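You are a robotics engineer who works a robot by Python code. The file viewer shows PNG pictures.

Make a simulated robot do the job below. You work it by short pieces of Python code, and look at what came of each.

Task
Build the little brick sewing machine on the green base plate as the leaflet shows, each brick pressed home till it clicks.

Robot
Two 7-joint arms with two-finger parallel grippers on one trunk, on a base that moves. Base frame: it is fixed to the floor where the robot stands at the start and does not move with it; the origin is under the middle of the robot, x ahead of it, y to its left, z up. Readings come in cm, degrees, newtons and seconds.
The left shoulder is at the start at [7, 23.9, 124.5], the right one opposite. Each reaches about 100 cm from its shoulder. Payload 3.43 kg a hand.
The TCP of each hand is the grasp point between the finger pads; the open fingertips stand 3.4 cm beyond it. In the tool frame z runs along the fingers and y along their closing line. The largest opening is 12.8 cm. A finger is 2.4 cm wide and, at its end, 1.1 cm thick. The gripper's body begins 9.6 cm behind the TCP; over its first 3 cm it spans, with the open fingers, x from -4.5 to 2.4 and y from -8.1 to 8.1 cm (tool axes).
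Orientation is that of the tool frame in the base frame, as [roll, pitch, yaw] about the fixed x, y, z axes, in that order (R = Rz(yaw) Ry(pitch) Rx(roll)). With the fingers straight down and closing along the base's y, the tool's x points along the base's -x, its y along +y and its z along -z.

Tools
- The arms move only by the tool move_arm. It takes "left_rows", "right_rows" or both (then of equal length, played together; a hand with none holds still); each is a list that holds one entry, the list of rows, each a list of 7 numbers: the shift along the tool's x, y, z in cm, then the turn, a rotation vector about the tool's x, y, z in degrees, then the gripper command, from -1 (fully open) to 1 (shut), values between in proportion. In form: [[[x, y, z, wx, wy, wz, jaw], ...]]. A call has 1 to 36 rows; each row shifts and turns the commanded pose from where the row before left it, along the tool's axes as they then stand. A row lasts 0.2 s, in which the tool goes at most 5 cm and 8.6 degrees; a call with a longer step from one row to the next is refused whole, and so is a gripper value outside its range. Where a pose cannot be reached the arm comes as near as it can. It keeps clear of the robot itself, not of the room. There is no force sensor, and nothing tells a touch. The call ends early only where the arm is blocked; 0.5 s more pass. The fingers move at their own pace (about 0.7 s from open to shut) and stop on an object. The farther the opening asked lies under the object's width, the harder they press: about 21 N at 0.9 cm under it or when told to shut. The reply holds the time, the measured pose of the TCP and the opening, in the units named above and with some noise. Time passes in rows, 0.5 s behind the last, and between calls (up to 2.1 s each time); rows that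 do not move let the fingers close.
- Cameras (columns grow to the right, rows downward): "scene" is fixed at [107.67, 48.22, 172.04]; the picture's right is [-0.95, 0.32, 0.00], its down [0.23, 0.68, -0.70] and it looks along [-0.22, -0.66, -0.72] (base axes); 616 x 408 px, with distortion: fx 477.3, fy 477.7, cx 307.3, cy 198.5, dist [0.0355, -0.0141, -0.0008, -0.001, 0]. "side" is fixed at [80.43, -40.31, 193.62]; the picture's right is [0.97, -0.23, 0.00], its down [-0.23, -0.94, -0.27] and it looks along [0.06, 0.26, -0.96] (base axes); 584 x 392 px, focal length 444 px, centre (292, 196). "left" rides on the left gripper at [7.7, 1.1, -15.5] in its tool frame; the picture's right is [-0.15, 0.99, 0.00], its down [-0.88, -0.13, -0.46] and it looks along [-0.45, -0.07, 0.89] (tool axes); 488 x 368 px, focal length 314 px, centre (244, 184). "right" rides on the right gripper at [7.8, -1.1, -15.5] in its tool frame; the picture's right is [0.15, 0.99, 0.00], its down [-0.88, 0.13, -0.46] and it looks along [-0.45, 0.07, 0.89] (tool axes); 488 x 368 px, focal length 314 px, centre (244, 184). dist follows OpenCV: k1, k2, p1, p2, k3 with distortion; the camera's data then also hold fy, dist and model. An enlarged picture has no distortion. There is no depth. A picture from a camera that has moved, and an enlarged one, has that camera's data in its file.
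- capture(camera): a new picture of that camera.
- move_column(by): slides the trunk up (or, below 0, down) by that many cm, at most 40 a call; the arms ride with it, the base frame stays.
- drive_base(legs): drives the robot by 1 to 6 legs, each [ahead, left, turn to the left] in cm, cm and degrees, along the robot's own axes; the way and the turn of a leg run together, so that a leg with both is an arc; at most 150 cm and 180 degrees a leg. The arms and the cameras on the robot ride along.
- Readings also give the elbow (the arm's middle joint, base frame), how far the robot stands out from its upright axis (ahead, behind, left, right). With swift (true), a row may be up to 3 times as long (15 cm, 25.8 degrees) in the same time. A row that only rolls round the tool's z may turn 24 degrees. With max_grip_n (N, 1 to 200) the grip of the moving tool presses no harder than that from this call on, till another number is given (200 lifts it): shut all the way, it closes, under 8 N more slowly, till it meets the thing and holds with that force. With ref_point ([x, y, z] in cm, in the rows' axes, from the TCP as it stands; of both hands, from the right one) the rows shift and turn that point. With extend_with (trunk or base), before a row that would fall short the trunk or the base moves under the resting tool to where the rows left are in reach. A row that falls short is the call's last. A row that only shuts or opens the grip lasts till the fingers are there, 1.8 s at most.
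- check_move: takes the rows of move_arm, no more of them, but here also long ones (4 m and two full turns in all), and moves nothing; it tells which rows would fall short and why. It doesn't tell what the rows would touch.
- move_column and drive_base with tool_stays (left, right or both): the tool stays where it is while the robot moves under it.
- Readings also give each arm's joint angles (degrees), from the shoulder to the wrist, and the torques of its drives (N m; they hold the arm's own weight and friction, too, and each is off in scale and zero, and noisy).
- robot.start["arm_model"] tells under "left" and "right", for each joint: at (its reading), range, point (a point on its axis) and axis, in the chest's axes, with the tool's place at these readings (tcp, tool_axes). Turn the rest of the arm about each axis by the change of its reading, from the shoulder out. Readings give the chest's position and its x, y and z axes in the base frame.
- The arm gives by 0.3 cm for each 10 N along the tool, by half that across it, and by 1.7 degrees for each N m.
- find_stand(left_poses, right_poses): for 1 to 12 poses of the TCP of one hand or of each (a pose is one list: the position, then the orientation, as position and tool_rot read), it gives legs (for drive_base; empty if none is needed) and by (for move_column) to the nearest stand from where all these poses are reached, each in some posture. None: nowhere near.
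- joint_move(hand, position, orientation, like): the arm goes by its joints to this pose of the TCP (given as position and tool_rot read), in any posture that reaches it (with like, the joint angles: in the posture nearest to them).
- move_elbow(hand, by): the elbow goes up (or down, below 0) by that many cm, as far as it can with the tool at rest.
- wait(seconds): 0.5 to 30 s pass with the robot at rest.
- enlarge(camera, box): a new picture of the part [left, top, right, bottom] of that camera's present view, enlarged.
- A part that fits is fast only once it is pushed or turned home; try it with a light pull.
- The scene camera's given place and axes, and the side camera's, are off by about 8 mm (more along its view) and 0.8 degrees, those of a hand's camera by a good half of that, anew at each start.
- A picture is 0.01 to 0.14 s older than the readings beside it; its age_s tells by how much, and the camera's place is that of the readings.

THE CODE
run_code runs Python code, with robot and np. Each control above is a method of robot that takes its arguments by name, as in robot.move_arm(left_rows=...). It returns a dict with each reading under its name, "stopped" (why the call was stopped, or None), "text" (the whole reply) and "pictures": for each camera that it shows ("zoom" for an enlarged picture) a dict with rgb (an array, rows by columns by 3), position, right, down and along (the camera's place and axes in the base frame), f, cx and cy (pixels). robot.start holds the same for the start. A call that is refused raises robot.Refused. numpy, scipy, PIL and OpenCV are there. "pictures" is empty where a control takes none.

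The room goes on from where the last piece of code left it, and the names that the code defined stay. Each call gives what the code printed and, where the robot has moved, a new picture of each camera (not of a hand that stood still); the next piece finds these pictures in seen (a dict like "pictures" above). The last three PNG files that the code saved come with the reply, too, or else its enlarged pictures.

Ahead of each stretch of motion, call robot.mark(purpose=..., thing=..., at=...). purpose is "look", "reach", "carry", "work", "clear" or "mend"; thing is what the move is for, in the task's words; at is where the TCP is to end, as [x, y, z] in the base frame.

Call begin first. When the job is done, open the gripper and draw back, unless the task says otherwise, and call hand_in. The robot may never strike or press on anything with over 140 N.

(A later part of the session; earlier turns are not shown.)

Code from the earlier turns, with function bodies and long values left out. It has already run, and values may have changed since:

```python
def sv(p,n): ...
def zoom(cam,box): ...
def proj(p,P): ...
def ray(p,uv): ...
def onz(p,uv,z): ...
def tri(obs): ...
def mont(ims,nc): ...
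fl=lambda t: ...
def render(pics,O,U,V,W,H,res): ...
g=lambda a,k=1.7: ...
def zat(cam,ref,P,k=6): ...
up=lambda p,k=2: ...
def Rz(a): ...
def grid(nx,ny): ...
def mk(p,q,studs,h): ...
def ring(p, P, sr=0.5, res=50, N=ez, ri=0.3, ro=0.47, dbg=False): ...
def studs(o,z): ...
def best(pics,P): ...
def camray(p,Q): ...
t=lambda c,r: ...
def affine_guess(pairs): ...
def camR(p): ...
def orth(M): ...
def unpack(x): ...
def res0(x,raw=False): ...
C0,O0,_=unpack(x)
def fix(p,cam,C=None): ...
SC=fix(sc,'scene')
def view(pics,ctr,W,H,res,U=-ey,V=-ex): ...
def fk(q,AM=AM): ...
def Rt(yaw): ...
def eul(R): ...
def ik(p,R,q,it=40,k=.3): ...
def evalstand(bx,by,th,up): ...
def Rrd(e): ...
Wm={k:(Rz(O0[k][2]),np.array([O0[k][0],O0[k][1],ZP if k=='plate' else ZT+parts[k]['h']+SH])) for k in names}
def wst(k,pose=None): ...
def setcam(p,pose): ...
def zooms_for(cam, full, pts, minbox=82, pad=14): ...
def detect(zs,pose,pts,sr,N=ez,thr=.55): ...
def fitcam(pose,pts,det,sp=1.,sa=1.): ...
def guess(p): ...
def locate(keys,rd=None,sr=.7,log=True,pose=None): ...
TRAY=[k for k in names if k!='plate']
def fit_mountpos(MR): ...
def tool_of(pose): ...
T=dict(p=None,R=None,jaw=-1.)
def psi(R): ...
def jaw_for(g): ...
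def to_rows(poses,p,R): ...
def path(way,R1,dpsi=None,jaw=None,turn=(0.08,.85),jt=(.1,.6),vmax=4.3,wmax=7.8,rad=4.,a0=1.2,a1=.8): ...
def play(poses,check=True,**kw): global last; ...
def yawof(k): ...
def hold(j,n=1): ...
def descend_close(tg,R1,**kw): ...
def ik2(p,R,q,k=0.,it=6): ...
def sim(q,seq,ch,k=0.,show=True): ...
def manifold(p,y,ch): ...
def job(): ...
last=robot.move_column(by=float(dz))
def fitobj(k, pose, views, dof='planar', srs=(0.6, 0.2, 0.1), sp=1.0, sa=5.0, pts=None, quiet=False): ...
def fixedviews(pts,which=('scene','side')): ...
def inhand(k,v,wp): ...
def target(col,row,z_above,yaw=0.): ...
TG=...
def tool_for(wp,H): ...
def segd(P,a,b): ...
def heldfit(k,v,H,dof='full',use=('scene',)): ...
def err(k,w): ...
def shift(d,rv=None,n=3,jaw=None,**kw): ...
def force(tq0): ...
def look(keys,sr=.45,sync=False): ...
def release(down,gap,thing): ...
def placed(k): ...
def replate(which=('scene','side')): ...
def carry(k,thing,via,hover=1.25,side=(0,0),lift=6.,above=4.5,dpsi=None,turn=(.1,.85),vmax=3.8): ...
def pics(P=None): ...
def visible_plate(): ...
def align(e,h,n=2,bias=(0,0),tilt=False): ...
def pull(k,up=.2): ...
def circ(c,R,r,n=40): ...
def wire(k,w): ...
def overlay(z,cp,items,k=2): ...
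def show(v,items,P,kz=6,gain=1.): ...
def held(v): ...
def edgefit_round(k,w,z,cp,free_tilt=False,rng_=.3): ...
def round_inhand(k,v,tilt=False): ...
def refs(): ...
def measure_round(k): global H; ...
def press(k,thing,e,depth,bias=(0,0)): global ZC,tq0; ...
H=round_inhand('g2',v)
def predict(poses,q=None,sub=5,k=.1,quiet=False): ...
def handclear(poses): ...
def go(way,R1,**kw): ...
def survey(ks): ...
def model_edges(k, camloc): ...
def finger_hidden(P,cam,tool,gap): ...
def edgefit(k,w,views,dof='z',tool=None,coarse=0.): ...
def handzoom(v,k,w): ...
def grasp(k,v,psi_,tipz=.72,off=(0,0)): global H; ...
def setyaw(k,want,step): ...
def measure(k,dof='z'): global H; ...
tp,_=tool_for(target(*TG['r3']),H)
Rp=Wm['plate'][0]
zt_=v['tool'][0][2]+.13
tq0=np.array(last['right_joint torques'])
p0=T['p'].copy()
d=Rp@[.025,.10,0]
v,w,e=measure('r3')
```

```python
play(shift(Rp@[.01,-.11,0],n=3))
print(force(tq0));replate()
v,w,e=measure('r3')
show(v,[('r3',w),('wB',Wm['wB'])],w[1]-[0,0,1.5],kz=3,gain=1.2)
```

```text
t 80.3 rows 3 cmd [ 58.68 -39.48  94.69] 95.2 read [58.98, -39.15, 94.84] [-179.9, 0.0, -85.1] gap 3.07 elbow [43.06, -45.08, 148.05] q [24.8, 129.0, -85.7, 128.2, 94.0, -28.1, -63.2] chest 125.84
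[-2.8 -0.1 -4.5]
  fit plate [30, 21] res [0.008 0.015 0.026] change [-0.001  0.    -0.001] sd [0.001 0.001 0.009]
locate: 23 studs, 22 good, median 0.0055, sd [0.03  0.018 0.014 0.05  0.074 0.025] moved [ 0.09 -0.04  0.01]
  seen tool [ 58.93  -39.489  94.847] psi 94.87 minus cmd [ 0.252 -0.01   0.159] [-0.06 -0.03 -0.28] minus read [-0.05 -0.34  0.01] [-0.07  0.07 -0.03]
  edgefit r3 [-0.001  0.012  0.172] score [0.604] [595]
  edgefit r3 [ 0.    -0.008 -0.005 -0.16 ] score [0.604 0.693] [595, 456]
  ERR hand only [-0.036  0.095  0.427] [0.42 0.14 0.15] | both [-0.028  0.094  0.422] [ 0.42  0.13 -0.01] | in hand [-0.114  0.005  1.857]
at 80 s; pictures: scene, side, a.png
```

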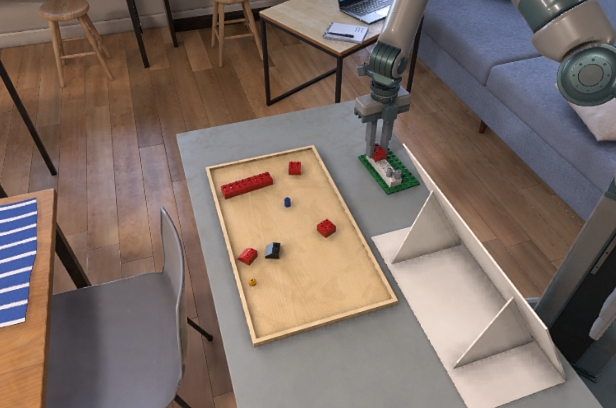

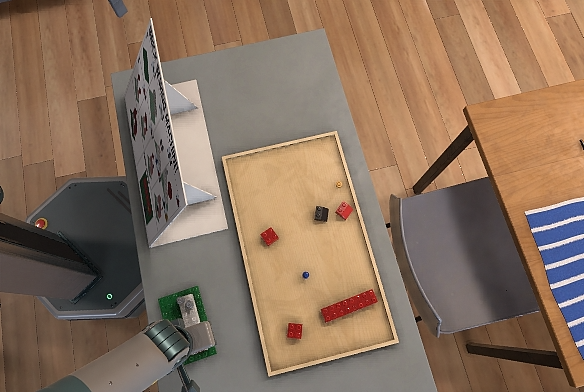

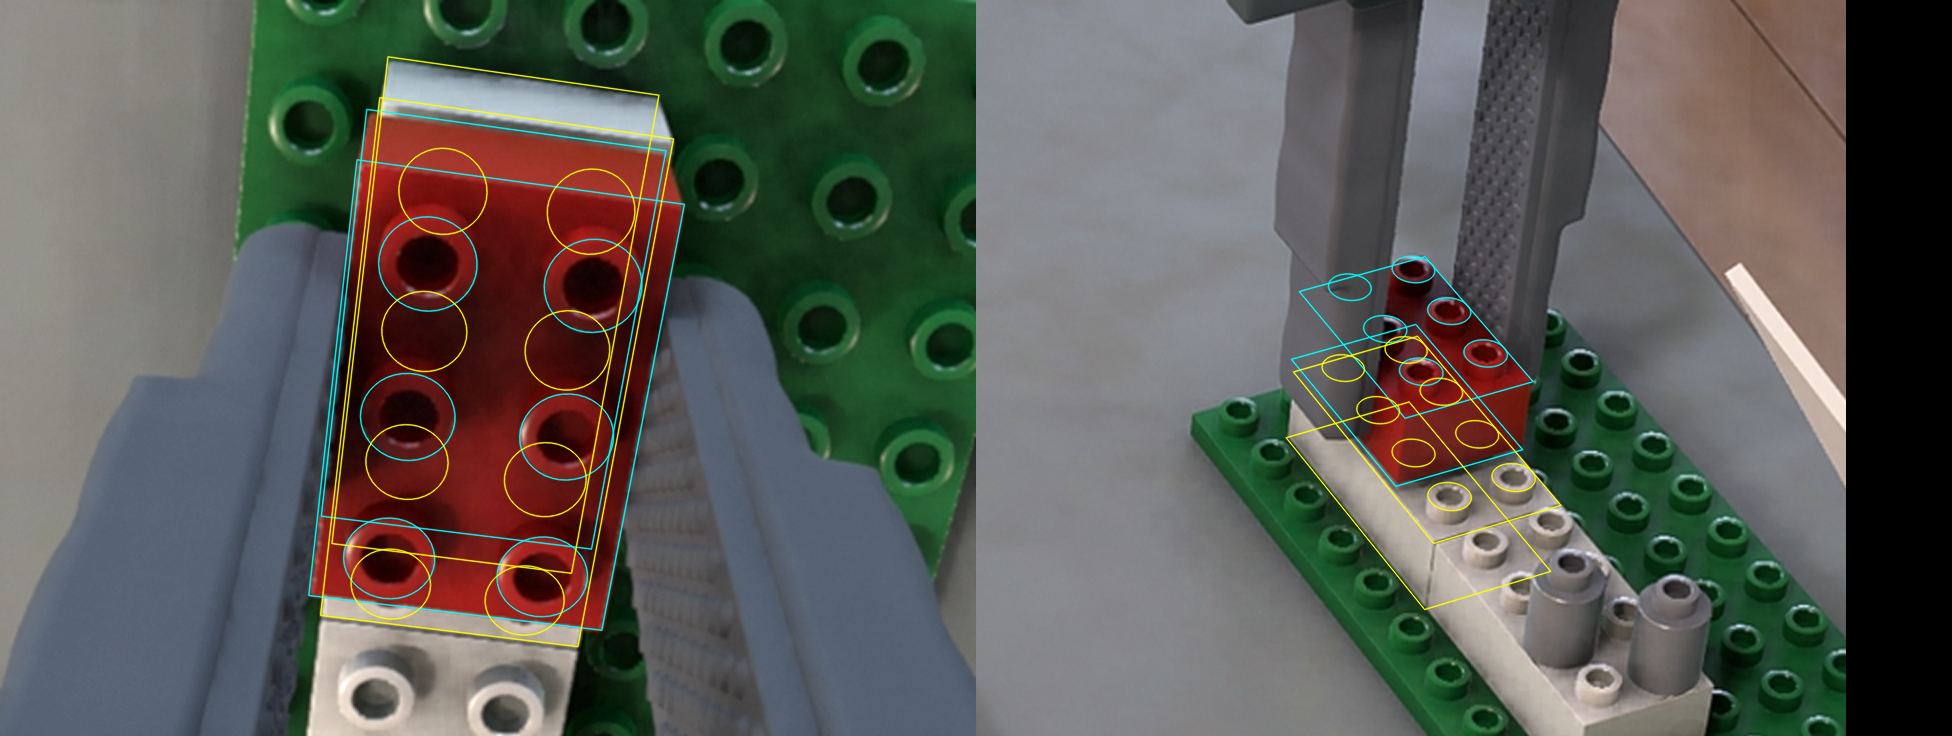

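```python
play(shift([0,0,.11],n=3))
print(force(tq0));replate()
v,w,e=measure('r3')
show(v,[('r3',w),('wB',Wm['wB'])],w[1]-[0,0,1.5],kz=3,gain=1.2)
```

```text
t 81.1 rows 3 cmd [ 58.68 -39.48  94.8 ] 95.2 read [58.91, -39.13, 94.87] [-179.9, 0.0, -85.1] gap 3.07 elbow [43.2, -45.23, 148.27] q [24.8, 129.1, -85.8, 128.3, 93.8, -28.0, -63.0] chest 125.84
[-1.3  1.8 -3.6]
  fit plate [30, 20] res [0.009 0.016 0.021] change [-0.084 -0.022 -0.158] sd [0.001 0.001 0.009]
locate: 23 studs, 22 good, median 0.0054, sd [0.029 0.016 0.014 0.045 0.073 0.025] moved [ 0.06 -0.08 -0.02]
  seen tool [ 58.825 -39.51   94.844] psi 94.86 minus cmd [ 0.146 -0.031  0.046] [-0.05  0.   -0.29] minus read [-0.09 -0.38 -0.03] [-0.06  0.1  -0.04]
  edgefit r3 [-0.004  0.016  0.009] score [0.603] [595]
  edgefit r3 [ 0.008 -0.019  0.009 -0.037] score [0.597 0.692] [595, 457]
  ERR hand only [-0.053  0.08   0.419] [0.39 0.15 0.15] | both [-0.033  0.086  0.428] [0.39 0.15 0.12] | in hand [-0.111  0.002  1.848]
at 81 s; pictures: scene, side, a.png
```

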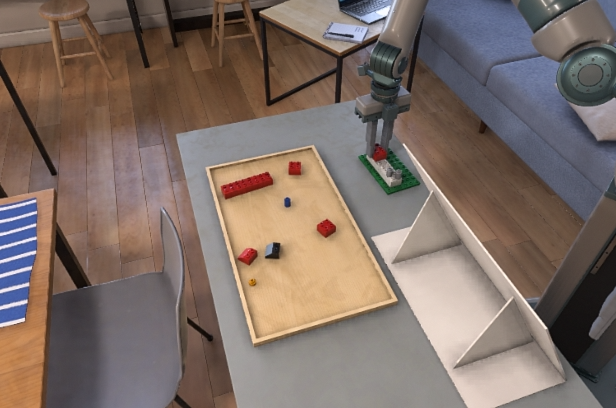

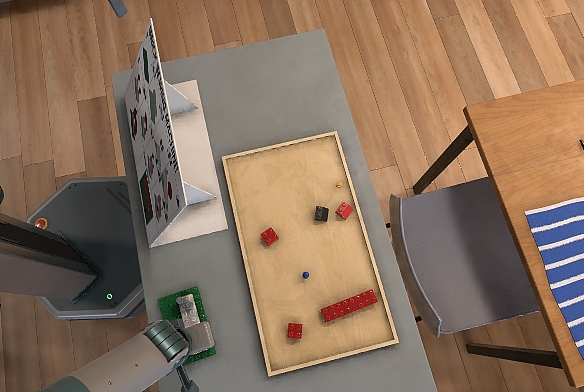

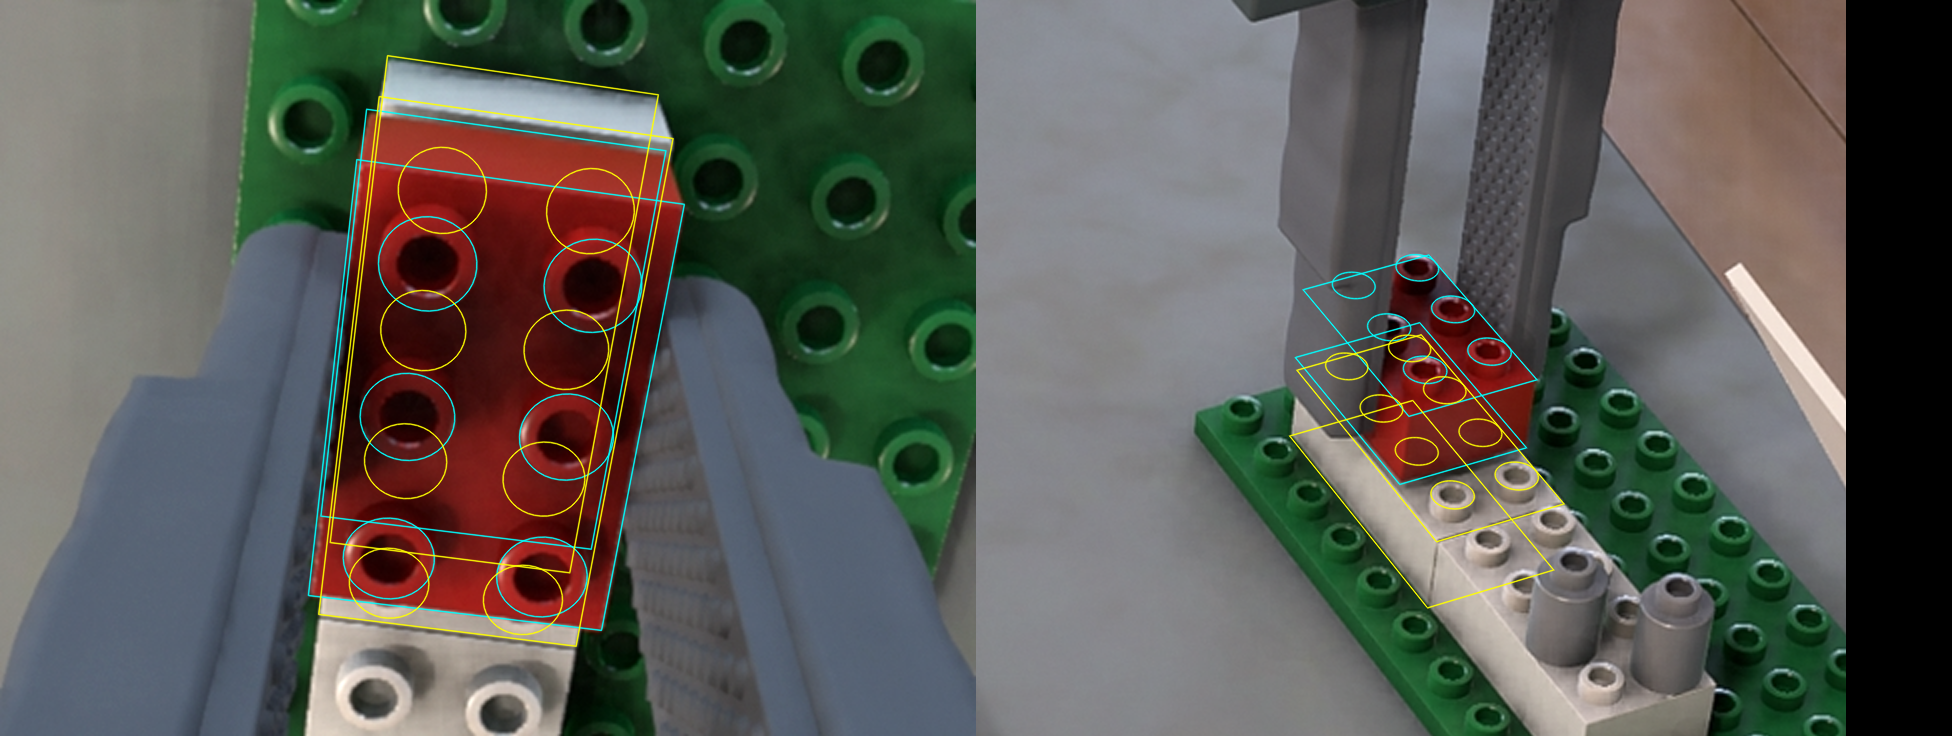

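```python
play(shift([0,0,.6],n=2))
v,w,e=measure('r3')
def step(k,e,h,gain=.6,meas=None,bias=(0,0)):
    Rp=Wm['plate'][0];d=Rp@[gain*(bias[0]-e[0][0]),gain*(bias[1]-e[0][1]),h-e[0][2]];print('  step',d.round(3))
    play(shift(d,[0,0,-e[1][2]*.6 if abs(e[1][2])>.2 else 0],n=2));return (meas or measure)(k)
v,w,e=step('r3',e,.68)
show(v,[('r3',w),('wB',Wm['wB'])],w[1]-[0,0,1.5],kz=3,gain=1.2)
```

```text
t 82.0 rows 2 cmd [ 58.68 -39.48  95.4 ] 95.2 read [58.86, -39.33, 95.38] [179.9, 0.2, -85.1] gap 3.07 elbow [42.59, -44.35, 148.72] q [25.2, 129.9, -85.6, 128.4, 95.5, -28.6, -64.7] chest 125.84
locate: 28 studs, 24 good, median 0.0060, sd [0.028 0.015 0.013 0.039 0.067 0.023] moved [0.06 0.07 0.04]
  seen tool [ 58.785 -39.562  95.407] psi 94.84 minus cmd [ 0.106 -0.083  0.01 ] [ 0.11  0.19 -0.31] minus read [-0.07 -0.23  0.03] [-0.08  0.07 -0.06]
  edgefit r3 [-0.009  0.019  0.015] score [0.605] [595]
  edgefit r3 [ 0.006 -0.013  0.011  0.167] score [0.598 0.703] [595, 458]
  ERR hand only [-0.009  0.029  0.992] [0.22 0.32 0.11] | both [0.004 0.034 1.003] [0.22 0.32 0.28] | in hand [-0.117  0.005  1.836]
  step [-0.021  0.001 -0.323]
t 82.9 rows 2 cmd [ 58.66 -39.48  95.07] 95.0 read [58.88, -39.16, 94.98] [179.9, 0.2, -85.1] gap 3.07 elbow [43.09, -44.83, 148.35] q [25.0, 129.5, -85.8, 128.3, 94.8, -28.2, -64.0] chest 125.87
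locate: 25 studs, 25 good, median 0.0048, sd [0.029 0.014 0.012 0.036 0.072 0.024] moved [ 0.07 -0.07  0.11]
  seen tool [ 58.807 -39.534  95.081] psi 94.85 minus cmd [ 0.149 -0.055  0.006] [ 0.11  0.21 -0.14] minus read [-0.07 -0.37  0.1 ] [-0.08  0.09 -0.05]
  edgefit r3 [ 0.    -0.002 -0.   ] score [0.595] [595]
  edgefit r3 [ 0.    -0.014  0.01  -0.152] score [0.591 0.701] [595, 456]
  ERR hand only [-0.021  0.057  0.677] [0.2  0.33 0.28] | both [-0.006  0.056  0.687] [0.2  0.33 0.13] | in hand [-0.101  0.006  1.826]
at 83 s; pictures: scene, side, a.png
```

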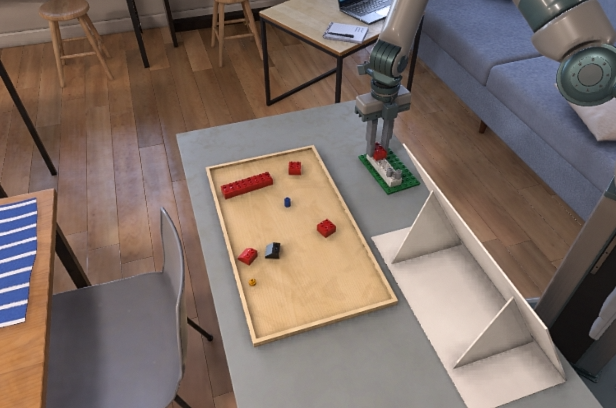

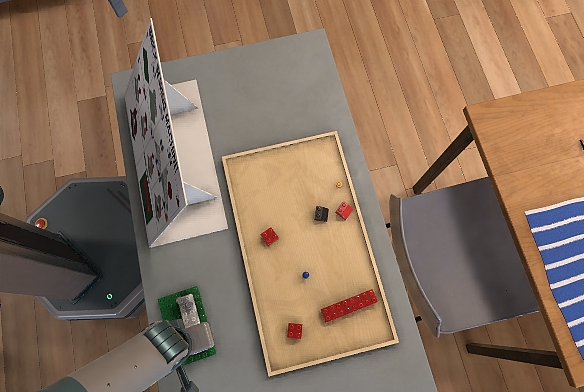

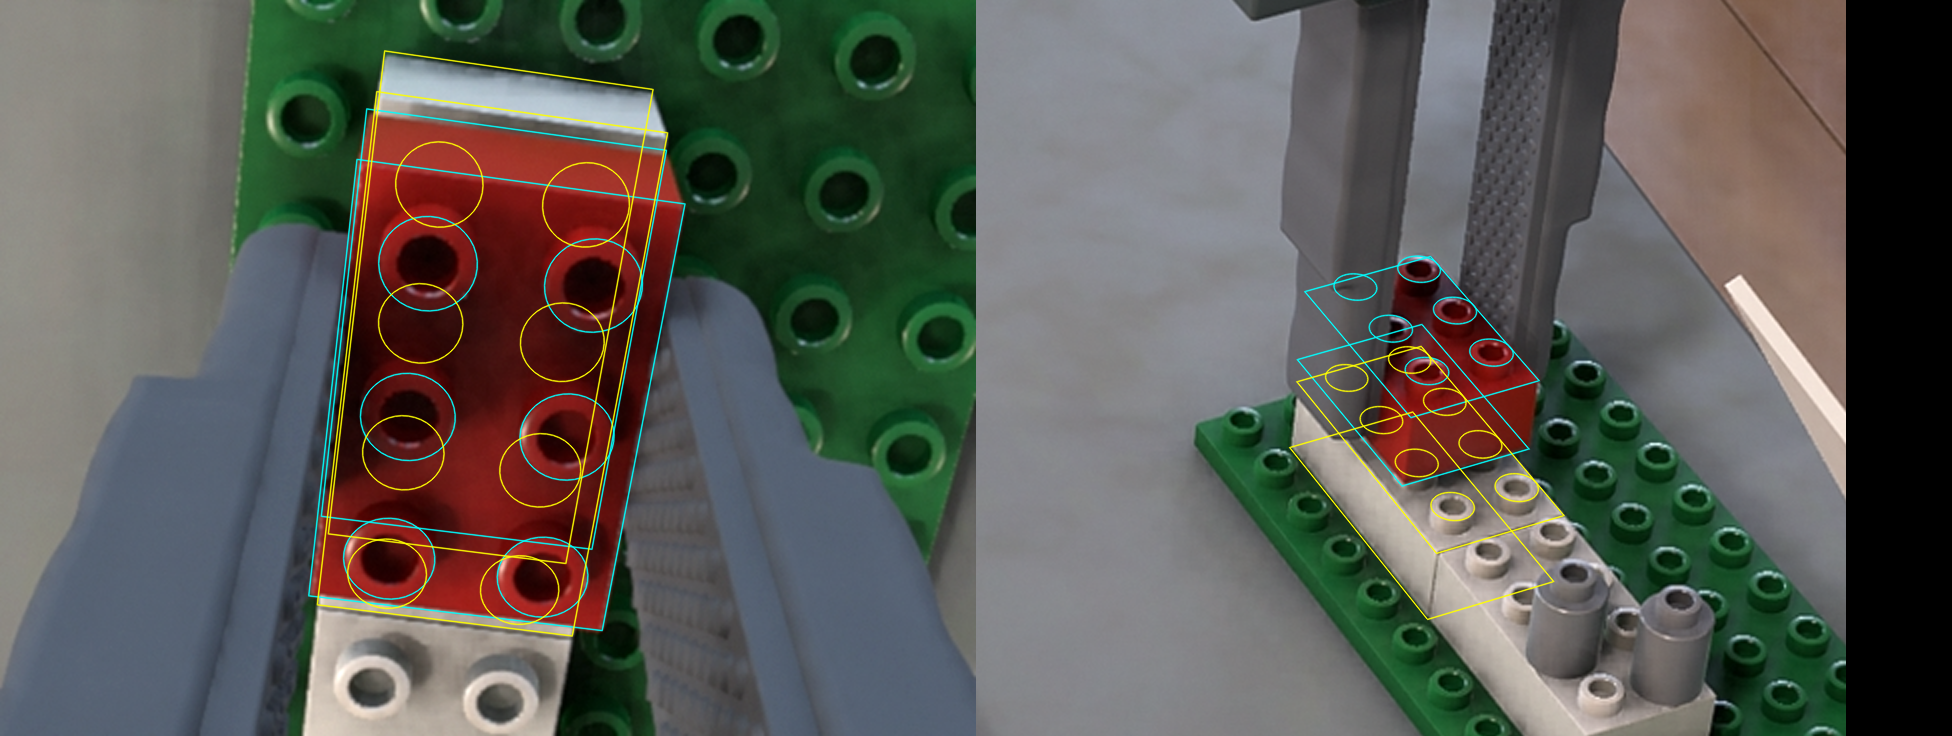

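```python
v,w,e=step('r3',e,.51,gain=1.)
show(v,[('r3',w),('wB',Wm['wB'])],w[1]-[0,0,1.5],kz=3,gain=1.2)
```

```text
step [-0.055 -0.011 -0.177]
t 83.6 rows 2 cmd [ 58.6  -39.49  94.9 ] 95.0 read [58.81, -39.33, 94.94] [179.9, 0.2, -85.1] gap 3.07 elbow [42.97, -45.09, 148.68] q [25.0, 129.3, -86.1, 128.3, 94.3, -27.9, -63.7] chest 125.87
locate: 23 studs, 23 good, median 0.0055, sd [0.03  0.018 0.014 0.049 0.074 0.025] moved [-0.02  0.05 -0.06]
  seen tool [ 58.687 -39.574  94.872] psi 94.81 minus cmd [ 0.084 -0.085 -0.026] [ 0.14  0.08 -0.17] minus read [-0.12 -0.24 -0.07] [-0.05 -0.04 -0.09]
  edgefit r3 [0.001 0.009 0.124] score [0.592] [595]
  edgefit r3 [ 0.001 -0.006 -0.016 -0.106] score [0.594 0.7  ] [595, 454]
  ERR hand only [ 0.015 -0.06   0.478] [0.33 0.34 0.22] | both [ 0.02  -0.059  0.462] [0.33 0.34 0.11] | in hand [-0.104  0.003  1.842]
at 84 s; pictures: scene, side, a.png
```

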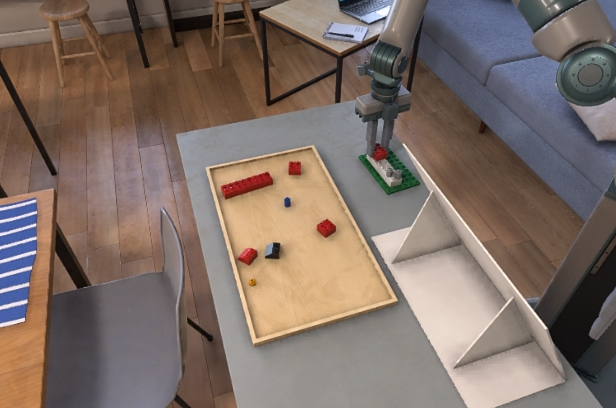

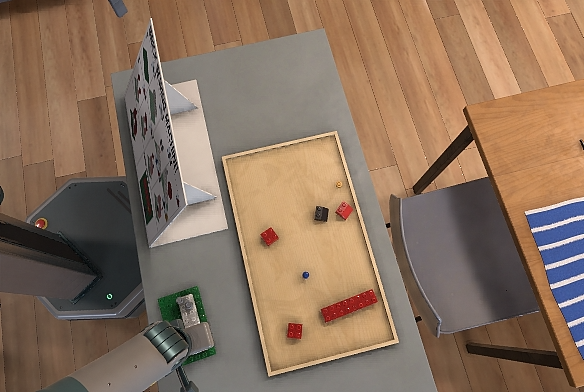

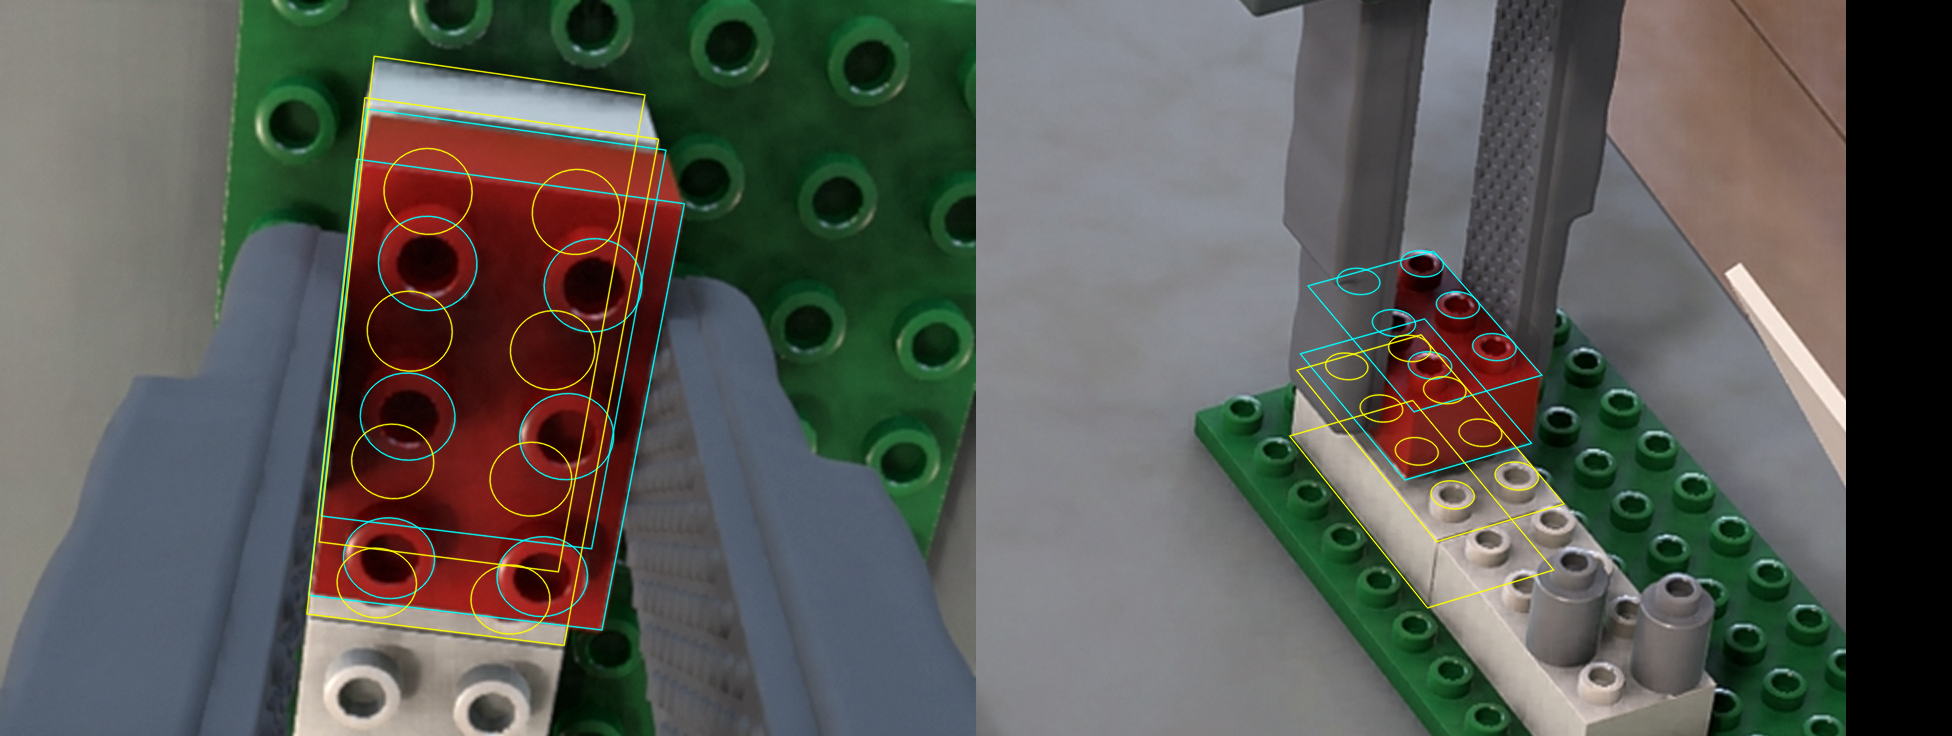

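```python
tq0=np.array(last['right_joint torques']);ZC=T['p'][2]-e[0][2]
play(shift(Rp@[0,.01,-.27],n=2));print(force(tq0))
v,w,e=measure('r3')
show(v,[('r3',w),('wB',Wm['wB'])],w[1]-[0,0,1.5],kz=3,gain=1.2)
```

```text
t 84.1 rows 2 cmd [ 58.61 -39.49  94.63] 95.0 read [58.79, -39.24, 94.88] [-180.0, 0.1, -85.1] gap 3.07 elbow [43.09, -45.04, 148.18] q [24.9, 129.1, -86.1, 128.2, 94.0, -27.8, -63.4] chest 125.88
[-0.1 -0.6 -3.4]
locate: 23 studs, 23 good, median 0.0067, sd [0.032 0.017 0.014 0.048 0.079 0.026] moved [ 0.07 -0.04 -0.12]
  seen tool [ 58.748 -39.558  94.763] psi 94.72 minus cmd [ 0.135 -0.07   0.135] [ 0.08  0.06 -0.27] minus read [-0.04 -0.32 -0.12] [-0.02  0.05 -0.18]
  edgefit r3 [-0.005 -0.001 -0.04 ] score [0.608] [595]
  edgefit r3 [ 0.002 -0.007  0.016  0.036] score [0.607 0.707] [595, 455]
  ERR hand only [ 0.012 -0.002  0.352] [ 0.34  0.29 -0.02] | both [ 0.02  -0.001  0.368] [0.34 0.29 0.01] | in hand [-0.095  0.007  1.826]
at 84 s; pictures: scene, side, a.png
```

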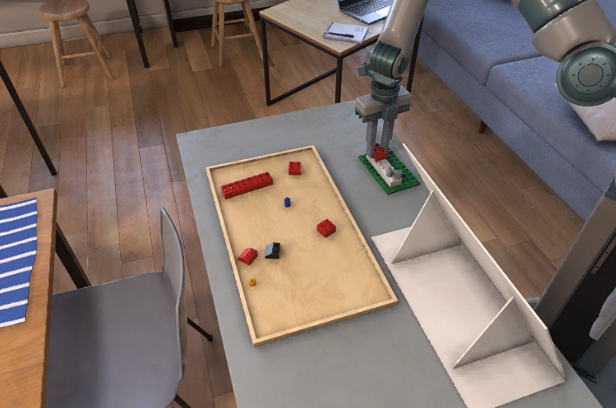

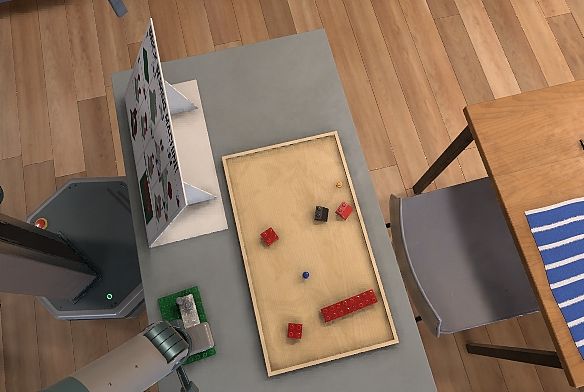

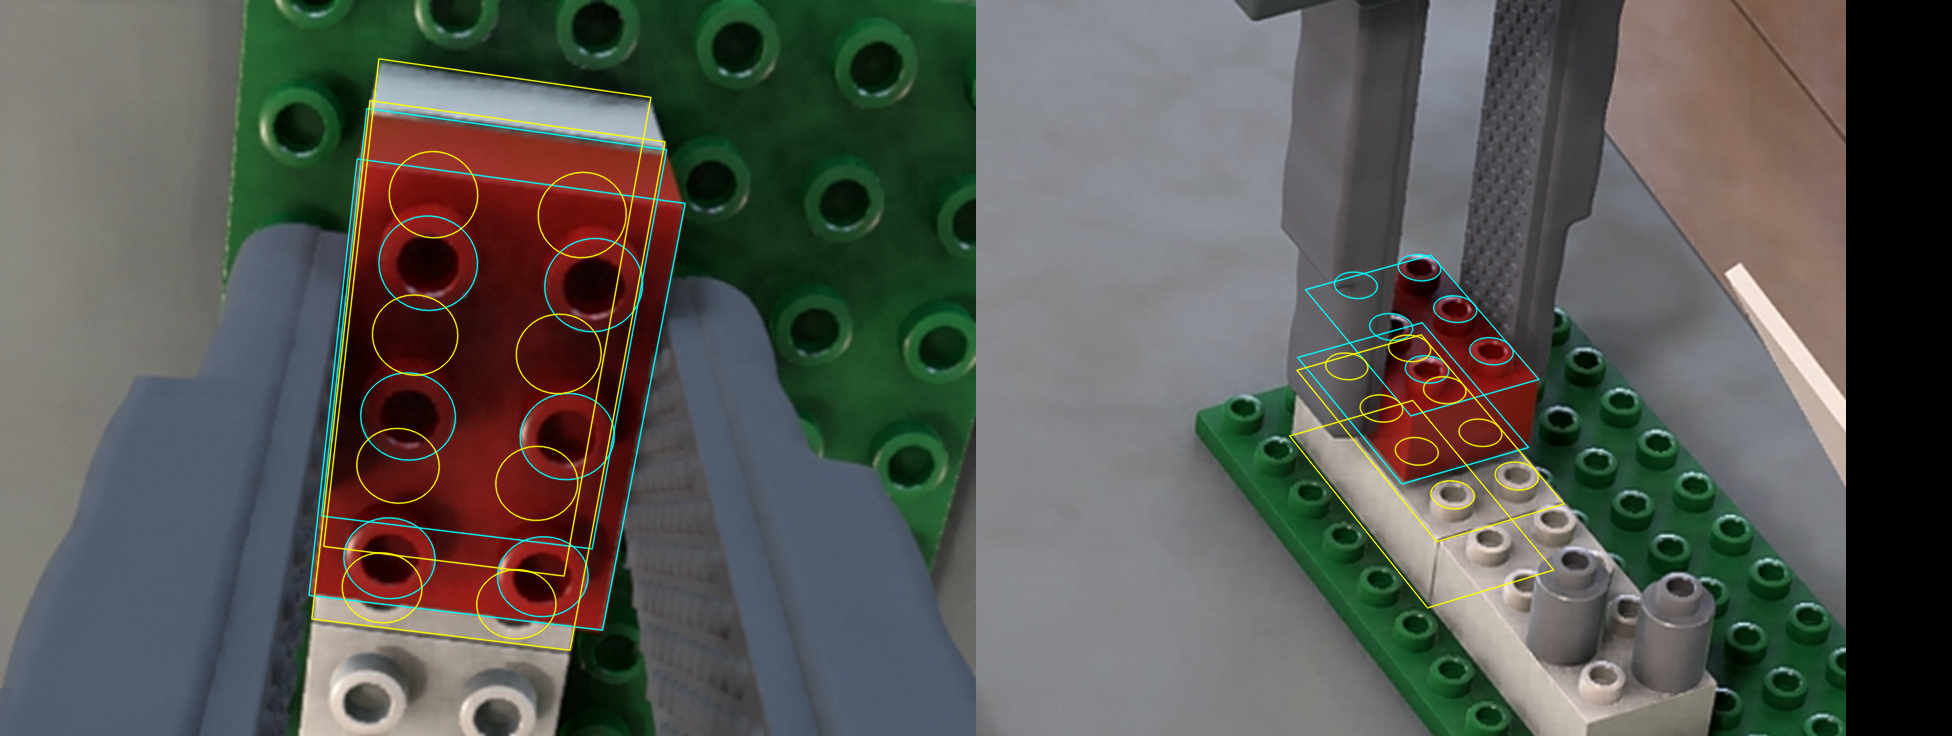

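```python
def push(k,thing,depth,n=4):
    tp,_=tool_for(target(*TG[k]),H);robot.mark(purpose='work',thing=thing,at=[*map(float,tp)])
    play(shift([0,0,ZC-depth-T['p'][2]],n=n));print('  force',force(tq0))
push('r3','red 2x3 brick',.95)
v,w,e=measure('r3')
show(v,[('r3',target(*TG['r3']))],w[1]-[0,0,1.5],kz=3,gain=1.2)
```

```text
t 85.2 rows 4 cmd [ 58.61 -39.49  93.49] 95.0 read [58.86, -39.29, 94.43] [-179.8, -0.2, -85.2] gap 3.07 elbow [43.72, -45.05, 148.01] q [24.6, 128.4, -86.4, 127.9, 92.7, -27.2, -62.2] chest 125.89
  force [ -2.7   2.8 -24.4]
locate: 23 studs, 22 good, median 0.0053, sd [0.029 0.017 0.014 0.048 0.074 0.025] moved [-0.    0.01 -0.01]
  seen tool [ 58.731 -39.541  94.427] psi 94.72 minus cmd [ 0.118 -0.053  0.942] [-0.12 -0.16 -0.27] minus read [-0.13 -0.25 -0.  ] [ 0.06  0.05 -0.08]
  edgefit r3 [-0.006  0.029  0.017] score [0.59] [595]
  edgefit r3 [ 0.003 -0.003  0.003  0.007] score [0.587 0.718] [595, 457]
  ERR hand only [-0.021 -0.014  0.033] [0.55 0.06 0.03] | both [-0.017 -0.011  0.036] [0.55 0.06 0.04] | in hand [-0.121  0.008  1.823]
at 85 s; pictures: scene, right, side, a.png
```

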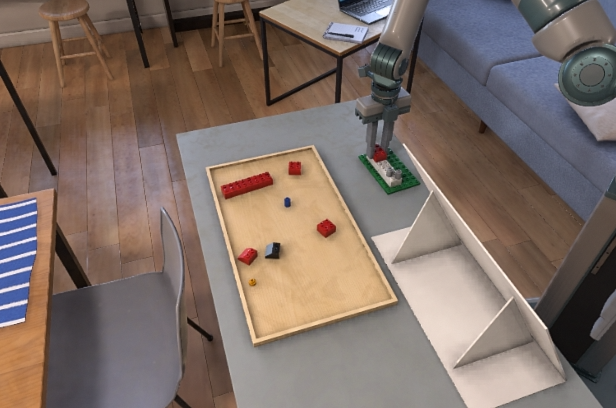

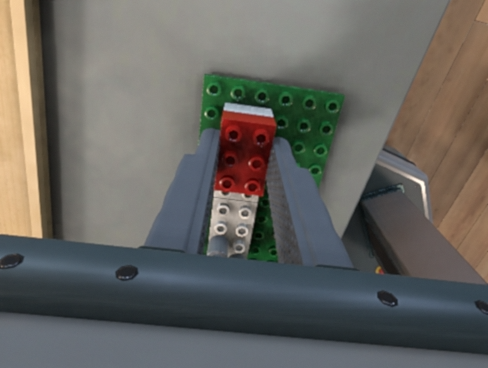

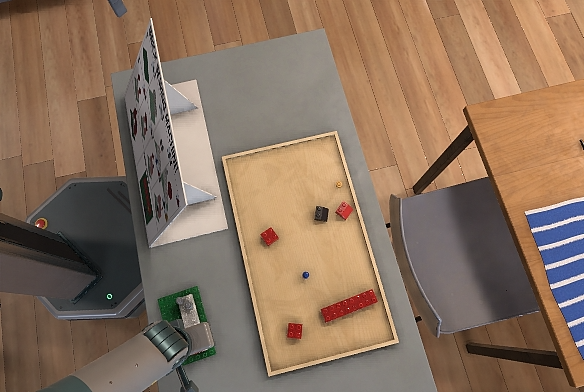

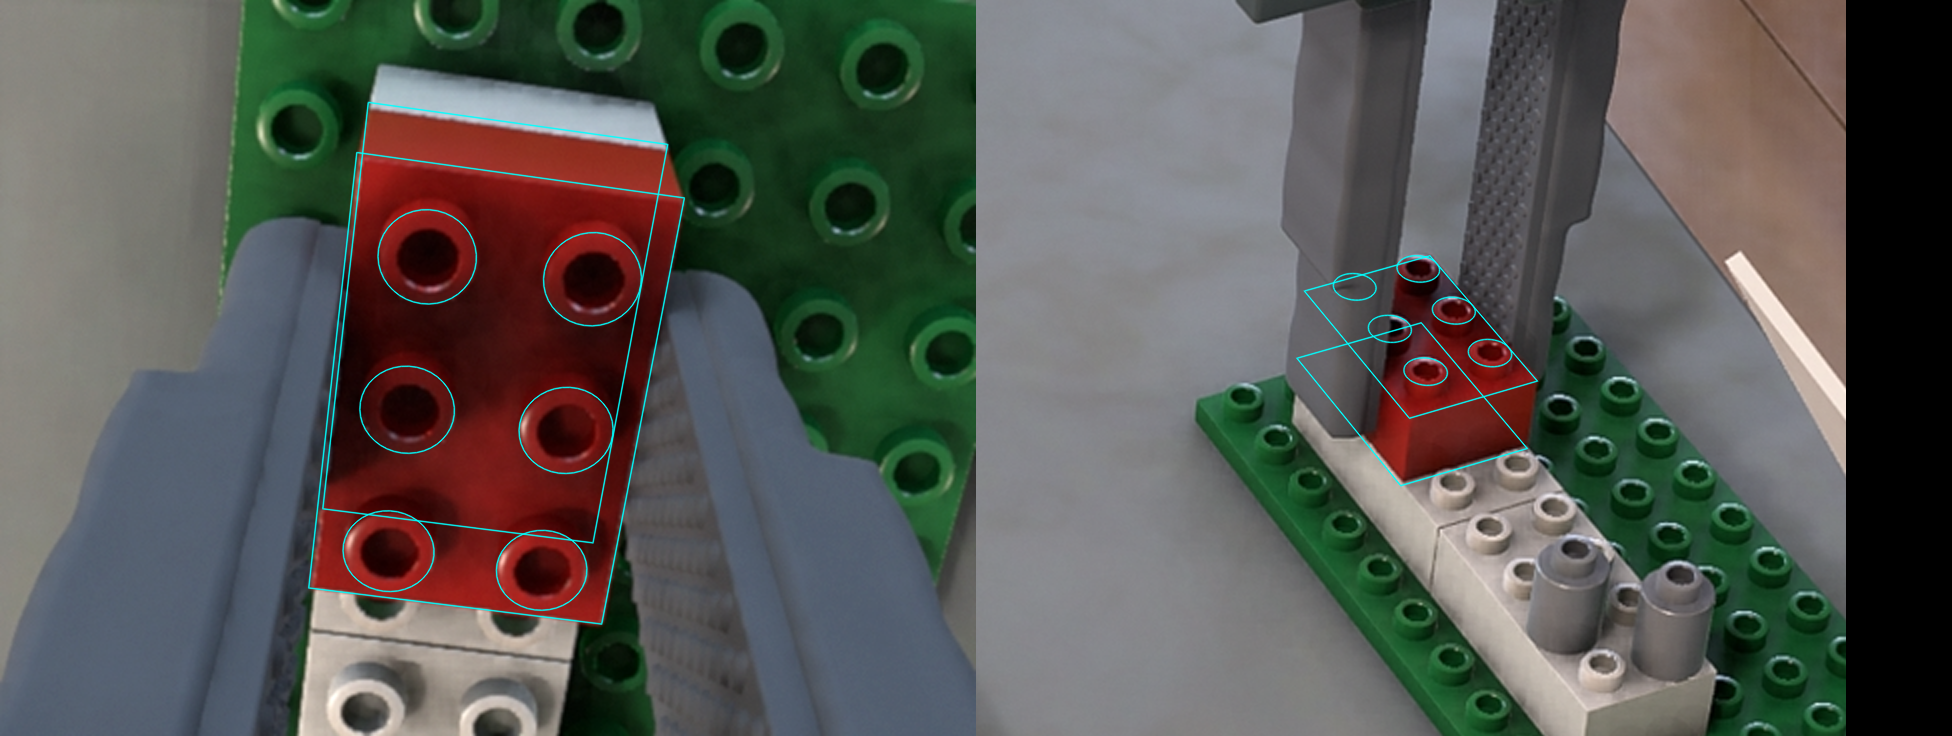

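```python
wa,wb=heldfit('r3',v,H,'z');print(err('r3',wb))
play(shift([0,0,-.3],n=2));print(force(tq0))
v,w,e=measure('r3')
wa,wb=heldfit('r3',v,H,'z');print(err('r3',wb))
show(v,[('r3',target(*TG['r3']))],w[1]-[0,0,1.5],kz=3,gain=1.2)
```

```text
fit r3 [6] res [0.005 0.004 0.022 0.011 0.009 0.006] change [ 0.017 -0.062  0.063 -0.038] sd [0.004 0.012 0.028 0.088]
  fit r3 [6, 4] res [0.01  0.017 0.018] change [-0.01   0.039 -0.087  0.12 ] sd [0.002 0.003 0.004 0.076]
(array([ 0.006, -0.005,  0.012]), array([0.55, 0.06, 0.12]))
t 85.9 rows 2 cmd [ 58.61 -39.49  93.19] 95.0 read [58.85, -39.29, 94.43] [-179.8, -0.2, -85.2] gap 3.07 elbow [43.55, -45.22, 147.55] q [24.5, 128.3, -86.3, 127.8, 92.7, -27.2, -62.2] chest 125.89
[ -2.2   4.1 -36.6]
locate: 23 studs, 22 good, median 0.0061, sd [0.03  0.017 0.014 0.05  0.076 0.026] moved [-0.01  0.03 -0.01]
  seen tool [ 58.728 -39.537  94.425] psi 94.71 minus cmd [ 0.116 -0.049  1.239] [-0.18 -0.2  -0.27] minus read [-0.12 -0.25 -0.01] [-0.    0.02 -0.09]
  edgefit r3 [-0.001  0.    -0.061] score [0.59] [595]
  edgefit r3 [ 0.    -0.001  0.002  0.043] score [0.589 0.718] [595, 455]
  ERR hand only [-0.02  -0.013  0.033] [ 0.58 -0.   -0.03] | both [-0.019 -0.013  0.035] [0.58 0.   0.01] | in hand [-0.121  0.009  1.821]
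  fit r3 [6] res [0.006 0.005 0.021 0.012 0.009 0.006] change [ 0.019 -0.063  0.066 -0.014] sd [0.004 0.012 0.029 0.089]
  fit r3 [6, 4] res [0.01  0.017 0.018] change [-0.011  0.041 -0.091  0.106] sd [0.002 0.003 0.004 0.073]
(array([ 0.004, -0.007,  0.011]), array([0.58, 0.  , 0.1 ]))
at 86 s; pictures: scene, side, a.png
```

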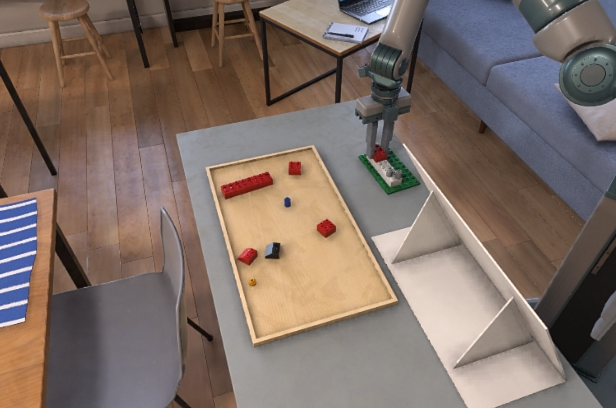

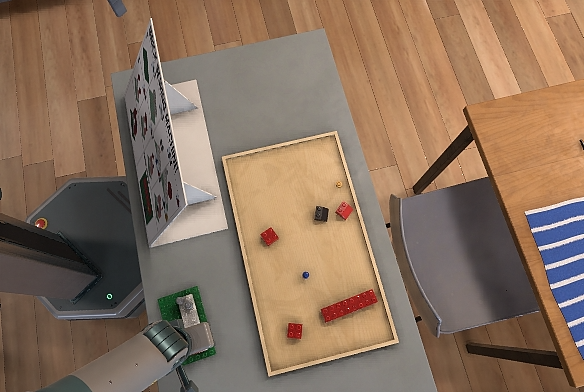

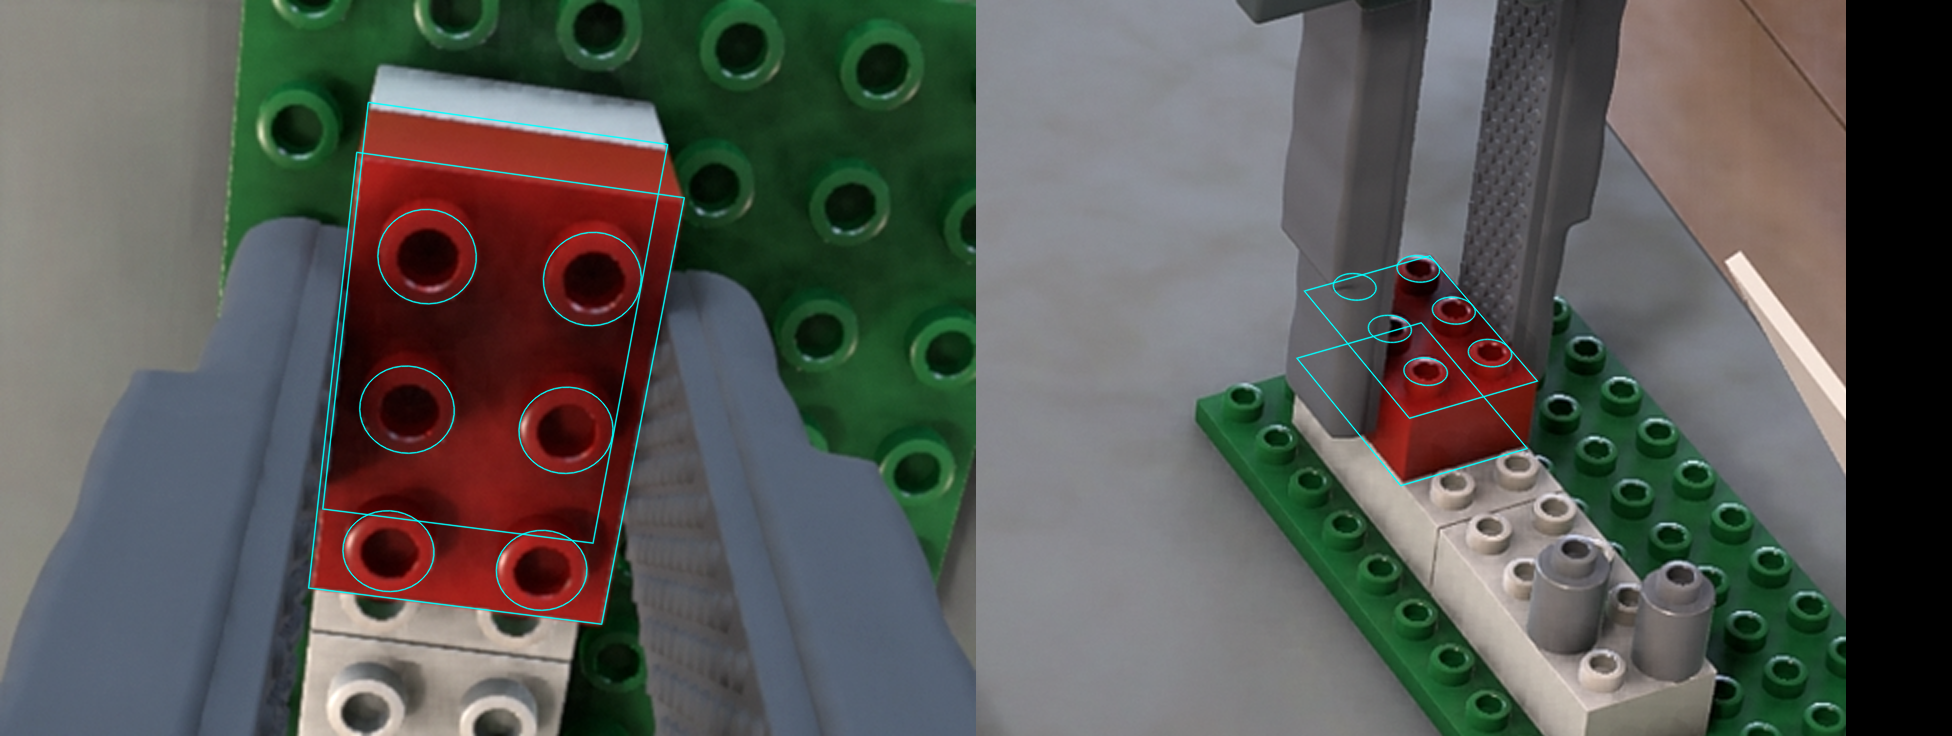

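```python
def measure(k,dof='z'):
    global H
    v=look(refs());w0=held(v);hz=(handzoom(v,k,w0),v['pose'])
    w1=edgefit(k,w0,[hz],'planar',v['tool'],coarse=.12)
    sz=(zat('scene',SC,w1[1]-[0,0,1],6 if k!='r8' else 5),C0['scene'])
    # slide along the hand camera's ray to the height that the scene camera's rings give
    d=w1[1]-v['pose'][0];d/=-d[2];S=wst(k,w1)
    vis=~finger_hidden(S,C0['scene'][0],v['tool'],last['right_finger_gap']+.1);ts=[]
    for i,uv,q in detect([sz[0]],C0['scene'],S,.5):
        if vis[i]:
            r_=C0['scene'][1]@np.r_[uv,1];sol=np.linalg.lstsq(np.c_[d,-r_],C0['scene'][0]-S[i],rcond=None)[0];ts.append(sol[0])
    print('  height by scene rings',np.round(ts,3));w=w1
    if ts and abs(np.median(ts))<.4: w=(w1[0],w1[1]-d*-np.median(ts))
    w=edgefit(k,w,[hz,sz],dof,v['tool']);e=err(k,w);p,R=v['tool'];H=(R.T@w[0],R.T@(w[1]-p))
    print('  ERR hand only',*err(k,w1),'| both',*e,'| in hand',H[1].round(3));return v,w,e
lift=pull('r3',.2)
if lift>.08:
    release(.2,5.0,'red 2x3 brick');placed('r3')
    c=Wm['r2a'][1];ps_=yawof('r2a')+180
    robot.mark(purpose='reach',thing='first red 2x2 brick',at=[c[0],c[1],92.9])
    go([T['p']+[0,0,6],[78,-33,102],[c[0],c[1],101],[c[0],c[1],96]],Rt(ps_),rad=[3,10,4],turn=(.12,.85))
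    v=look(TRAY);replate();survey(['r3','g1','g2'])
pics()
```

```text
t 87.1 rows 3 cmd [ 58.61 -39.49  94.64] 95.0 read [58.73, -39.16, 94.5] [179.9, 0.1, -85.3] gap 3.07 elbow [43.09, -44.87, 147.96] q [24.6, 129.0, -86.2, 128.4, 93.5, -27.5, -62.9] chest 125.83
  fit plate [30, 20] res [0.005 0.011 0.03 ] change [-0.105 -0.008  0.211  0.185  0.353  0.122] sd [0.001 0.001 0.002 0.019 0.023 0.01 ]
  PULL: plate under the part rose by 0.187 force [-0.6  1.5  4.7]
t 87.8 rows 2 cmd [ 58.61 -39.49  94.44] 95.0 read [58.75, -39.26, 94.4] [179.9, 0.1, -85.3] gap 4.96 elbow [43.61, -44.92, 147.84] q [24.5, 128.7, -86.3, 128.3, 93.1, -27.4, -62.5] chest 125.84
predict: rows 14 err 0.0 max step 9 clear arm/hand [9.7 3.3] q end [ -4.  98. -14. 111.  92. -70. -58.] elbow [ 58. -44. 131.] margin [62. 13. 62. 16. 55. 45. 98.]
  hand clearance 5.3
t 91.3 rows 14 cmd [ 79.94 -20.2   96.  ] 111.2 read [80.3, -19.96, 96.18] [179.9, 0.3, -69.1] gap 4.96 elbow [58.81, -42.53, 133.74] q [-8.1, 102.4, -13.9, 111.5, 94.1, -64.8, -57.9] chest 125.95
locate: 4 studs, 4 good, median 0.0016, sd [0.215 0.201 0.12  0.575 0.559 0.212] moved [-0.27  0.17 -0.08]
  seen tool [ 80.076 -20.122  96.038] psi 110.79 minus cmd [0.14  0.082 0.038] [ 0.02 -0.36 -0.41] minus read [-0.22 -0.16 -0.14] [-0.22 -0.56 -0.11]
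  fit plate [31, 5] res [0.007 0.014 0.018] change [-0.067 -0.023 -0.023] sd [0.001 0.001 0.011]
  survey r3 [6, 0] [-0.11   0.088  0.11 ] [0.   0.   0.09]
  survey g1 [1, 0] [0.015 0.013 0.005] [0. 0. 0.]
  survey g2 [1, 0] [0.007 0.005 0.003] [0. 0. 0.]
at 91 s; pictures: scene, right, side, a.png
```

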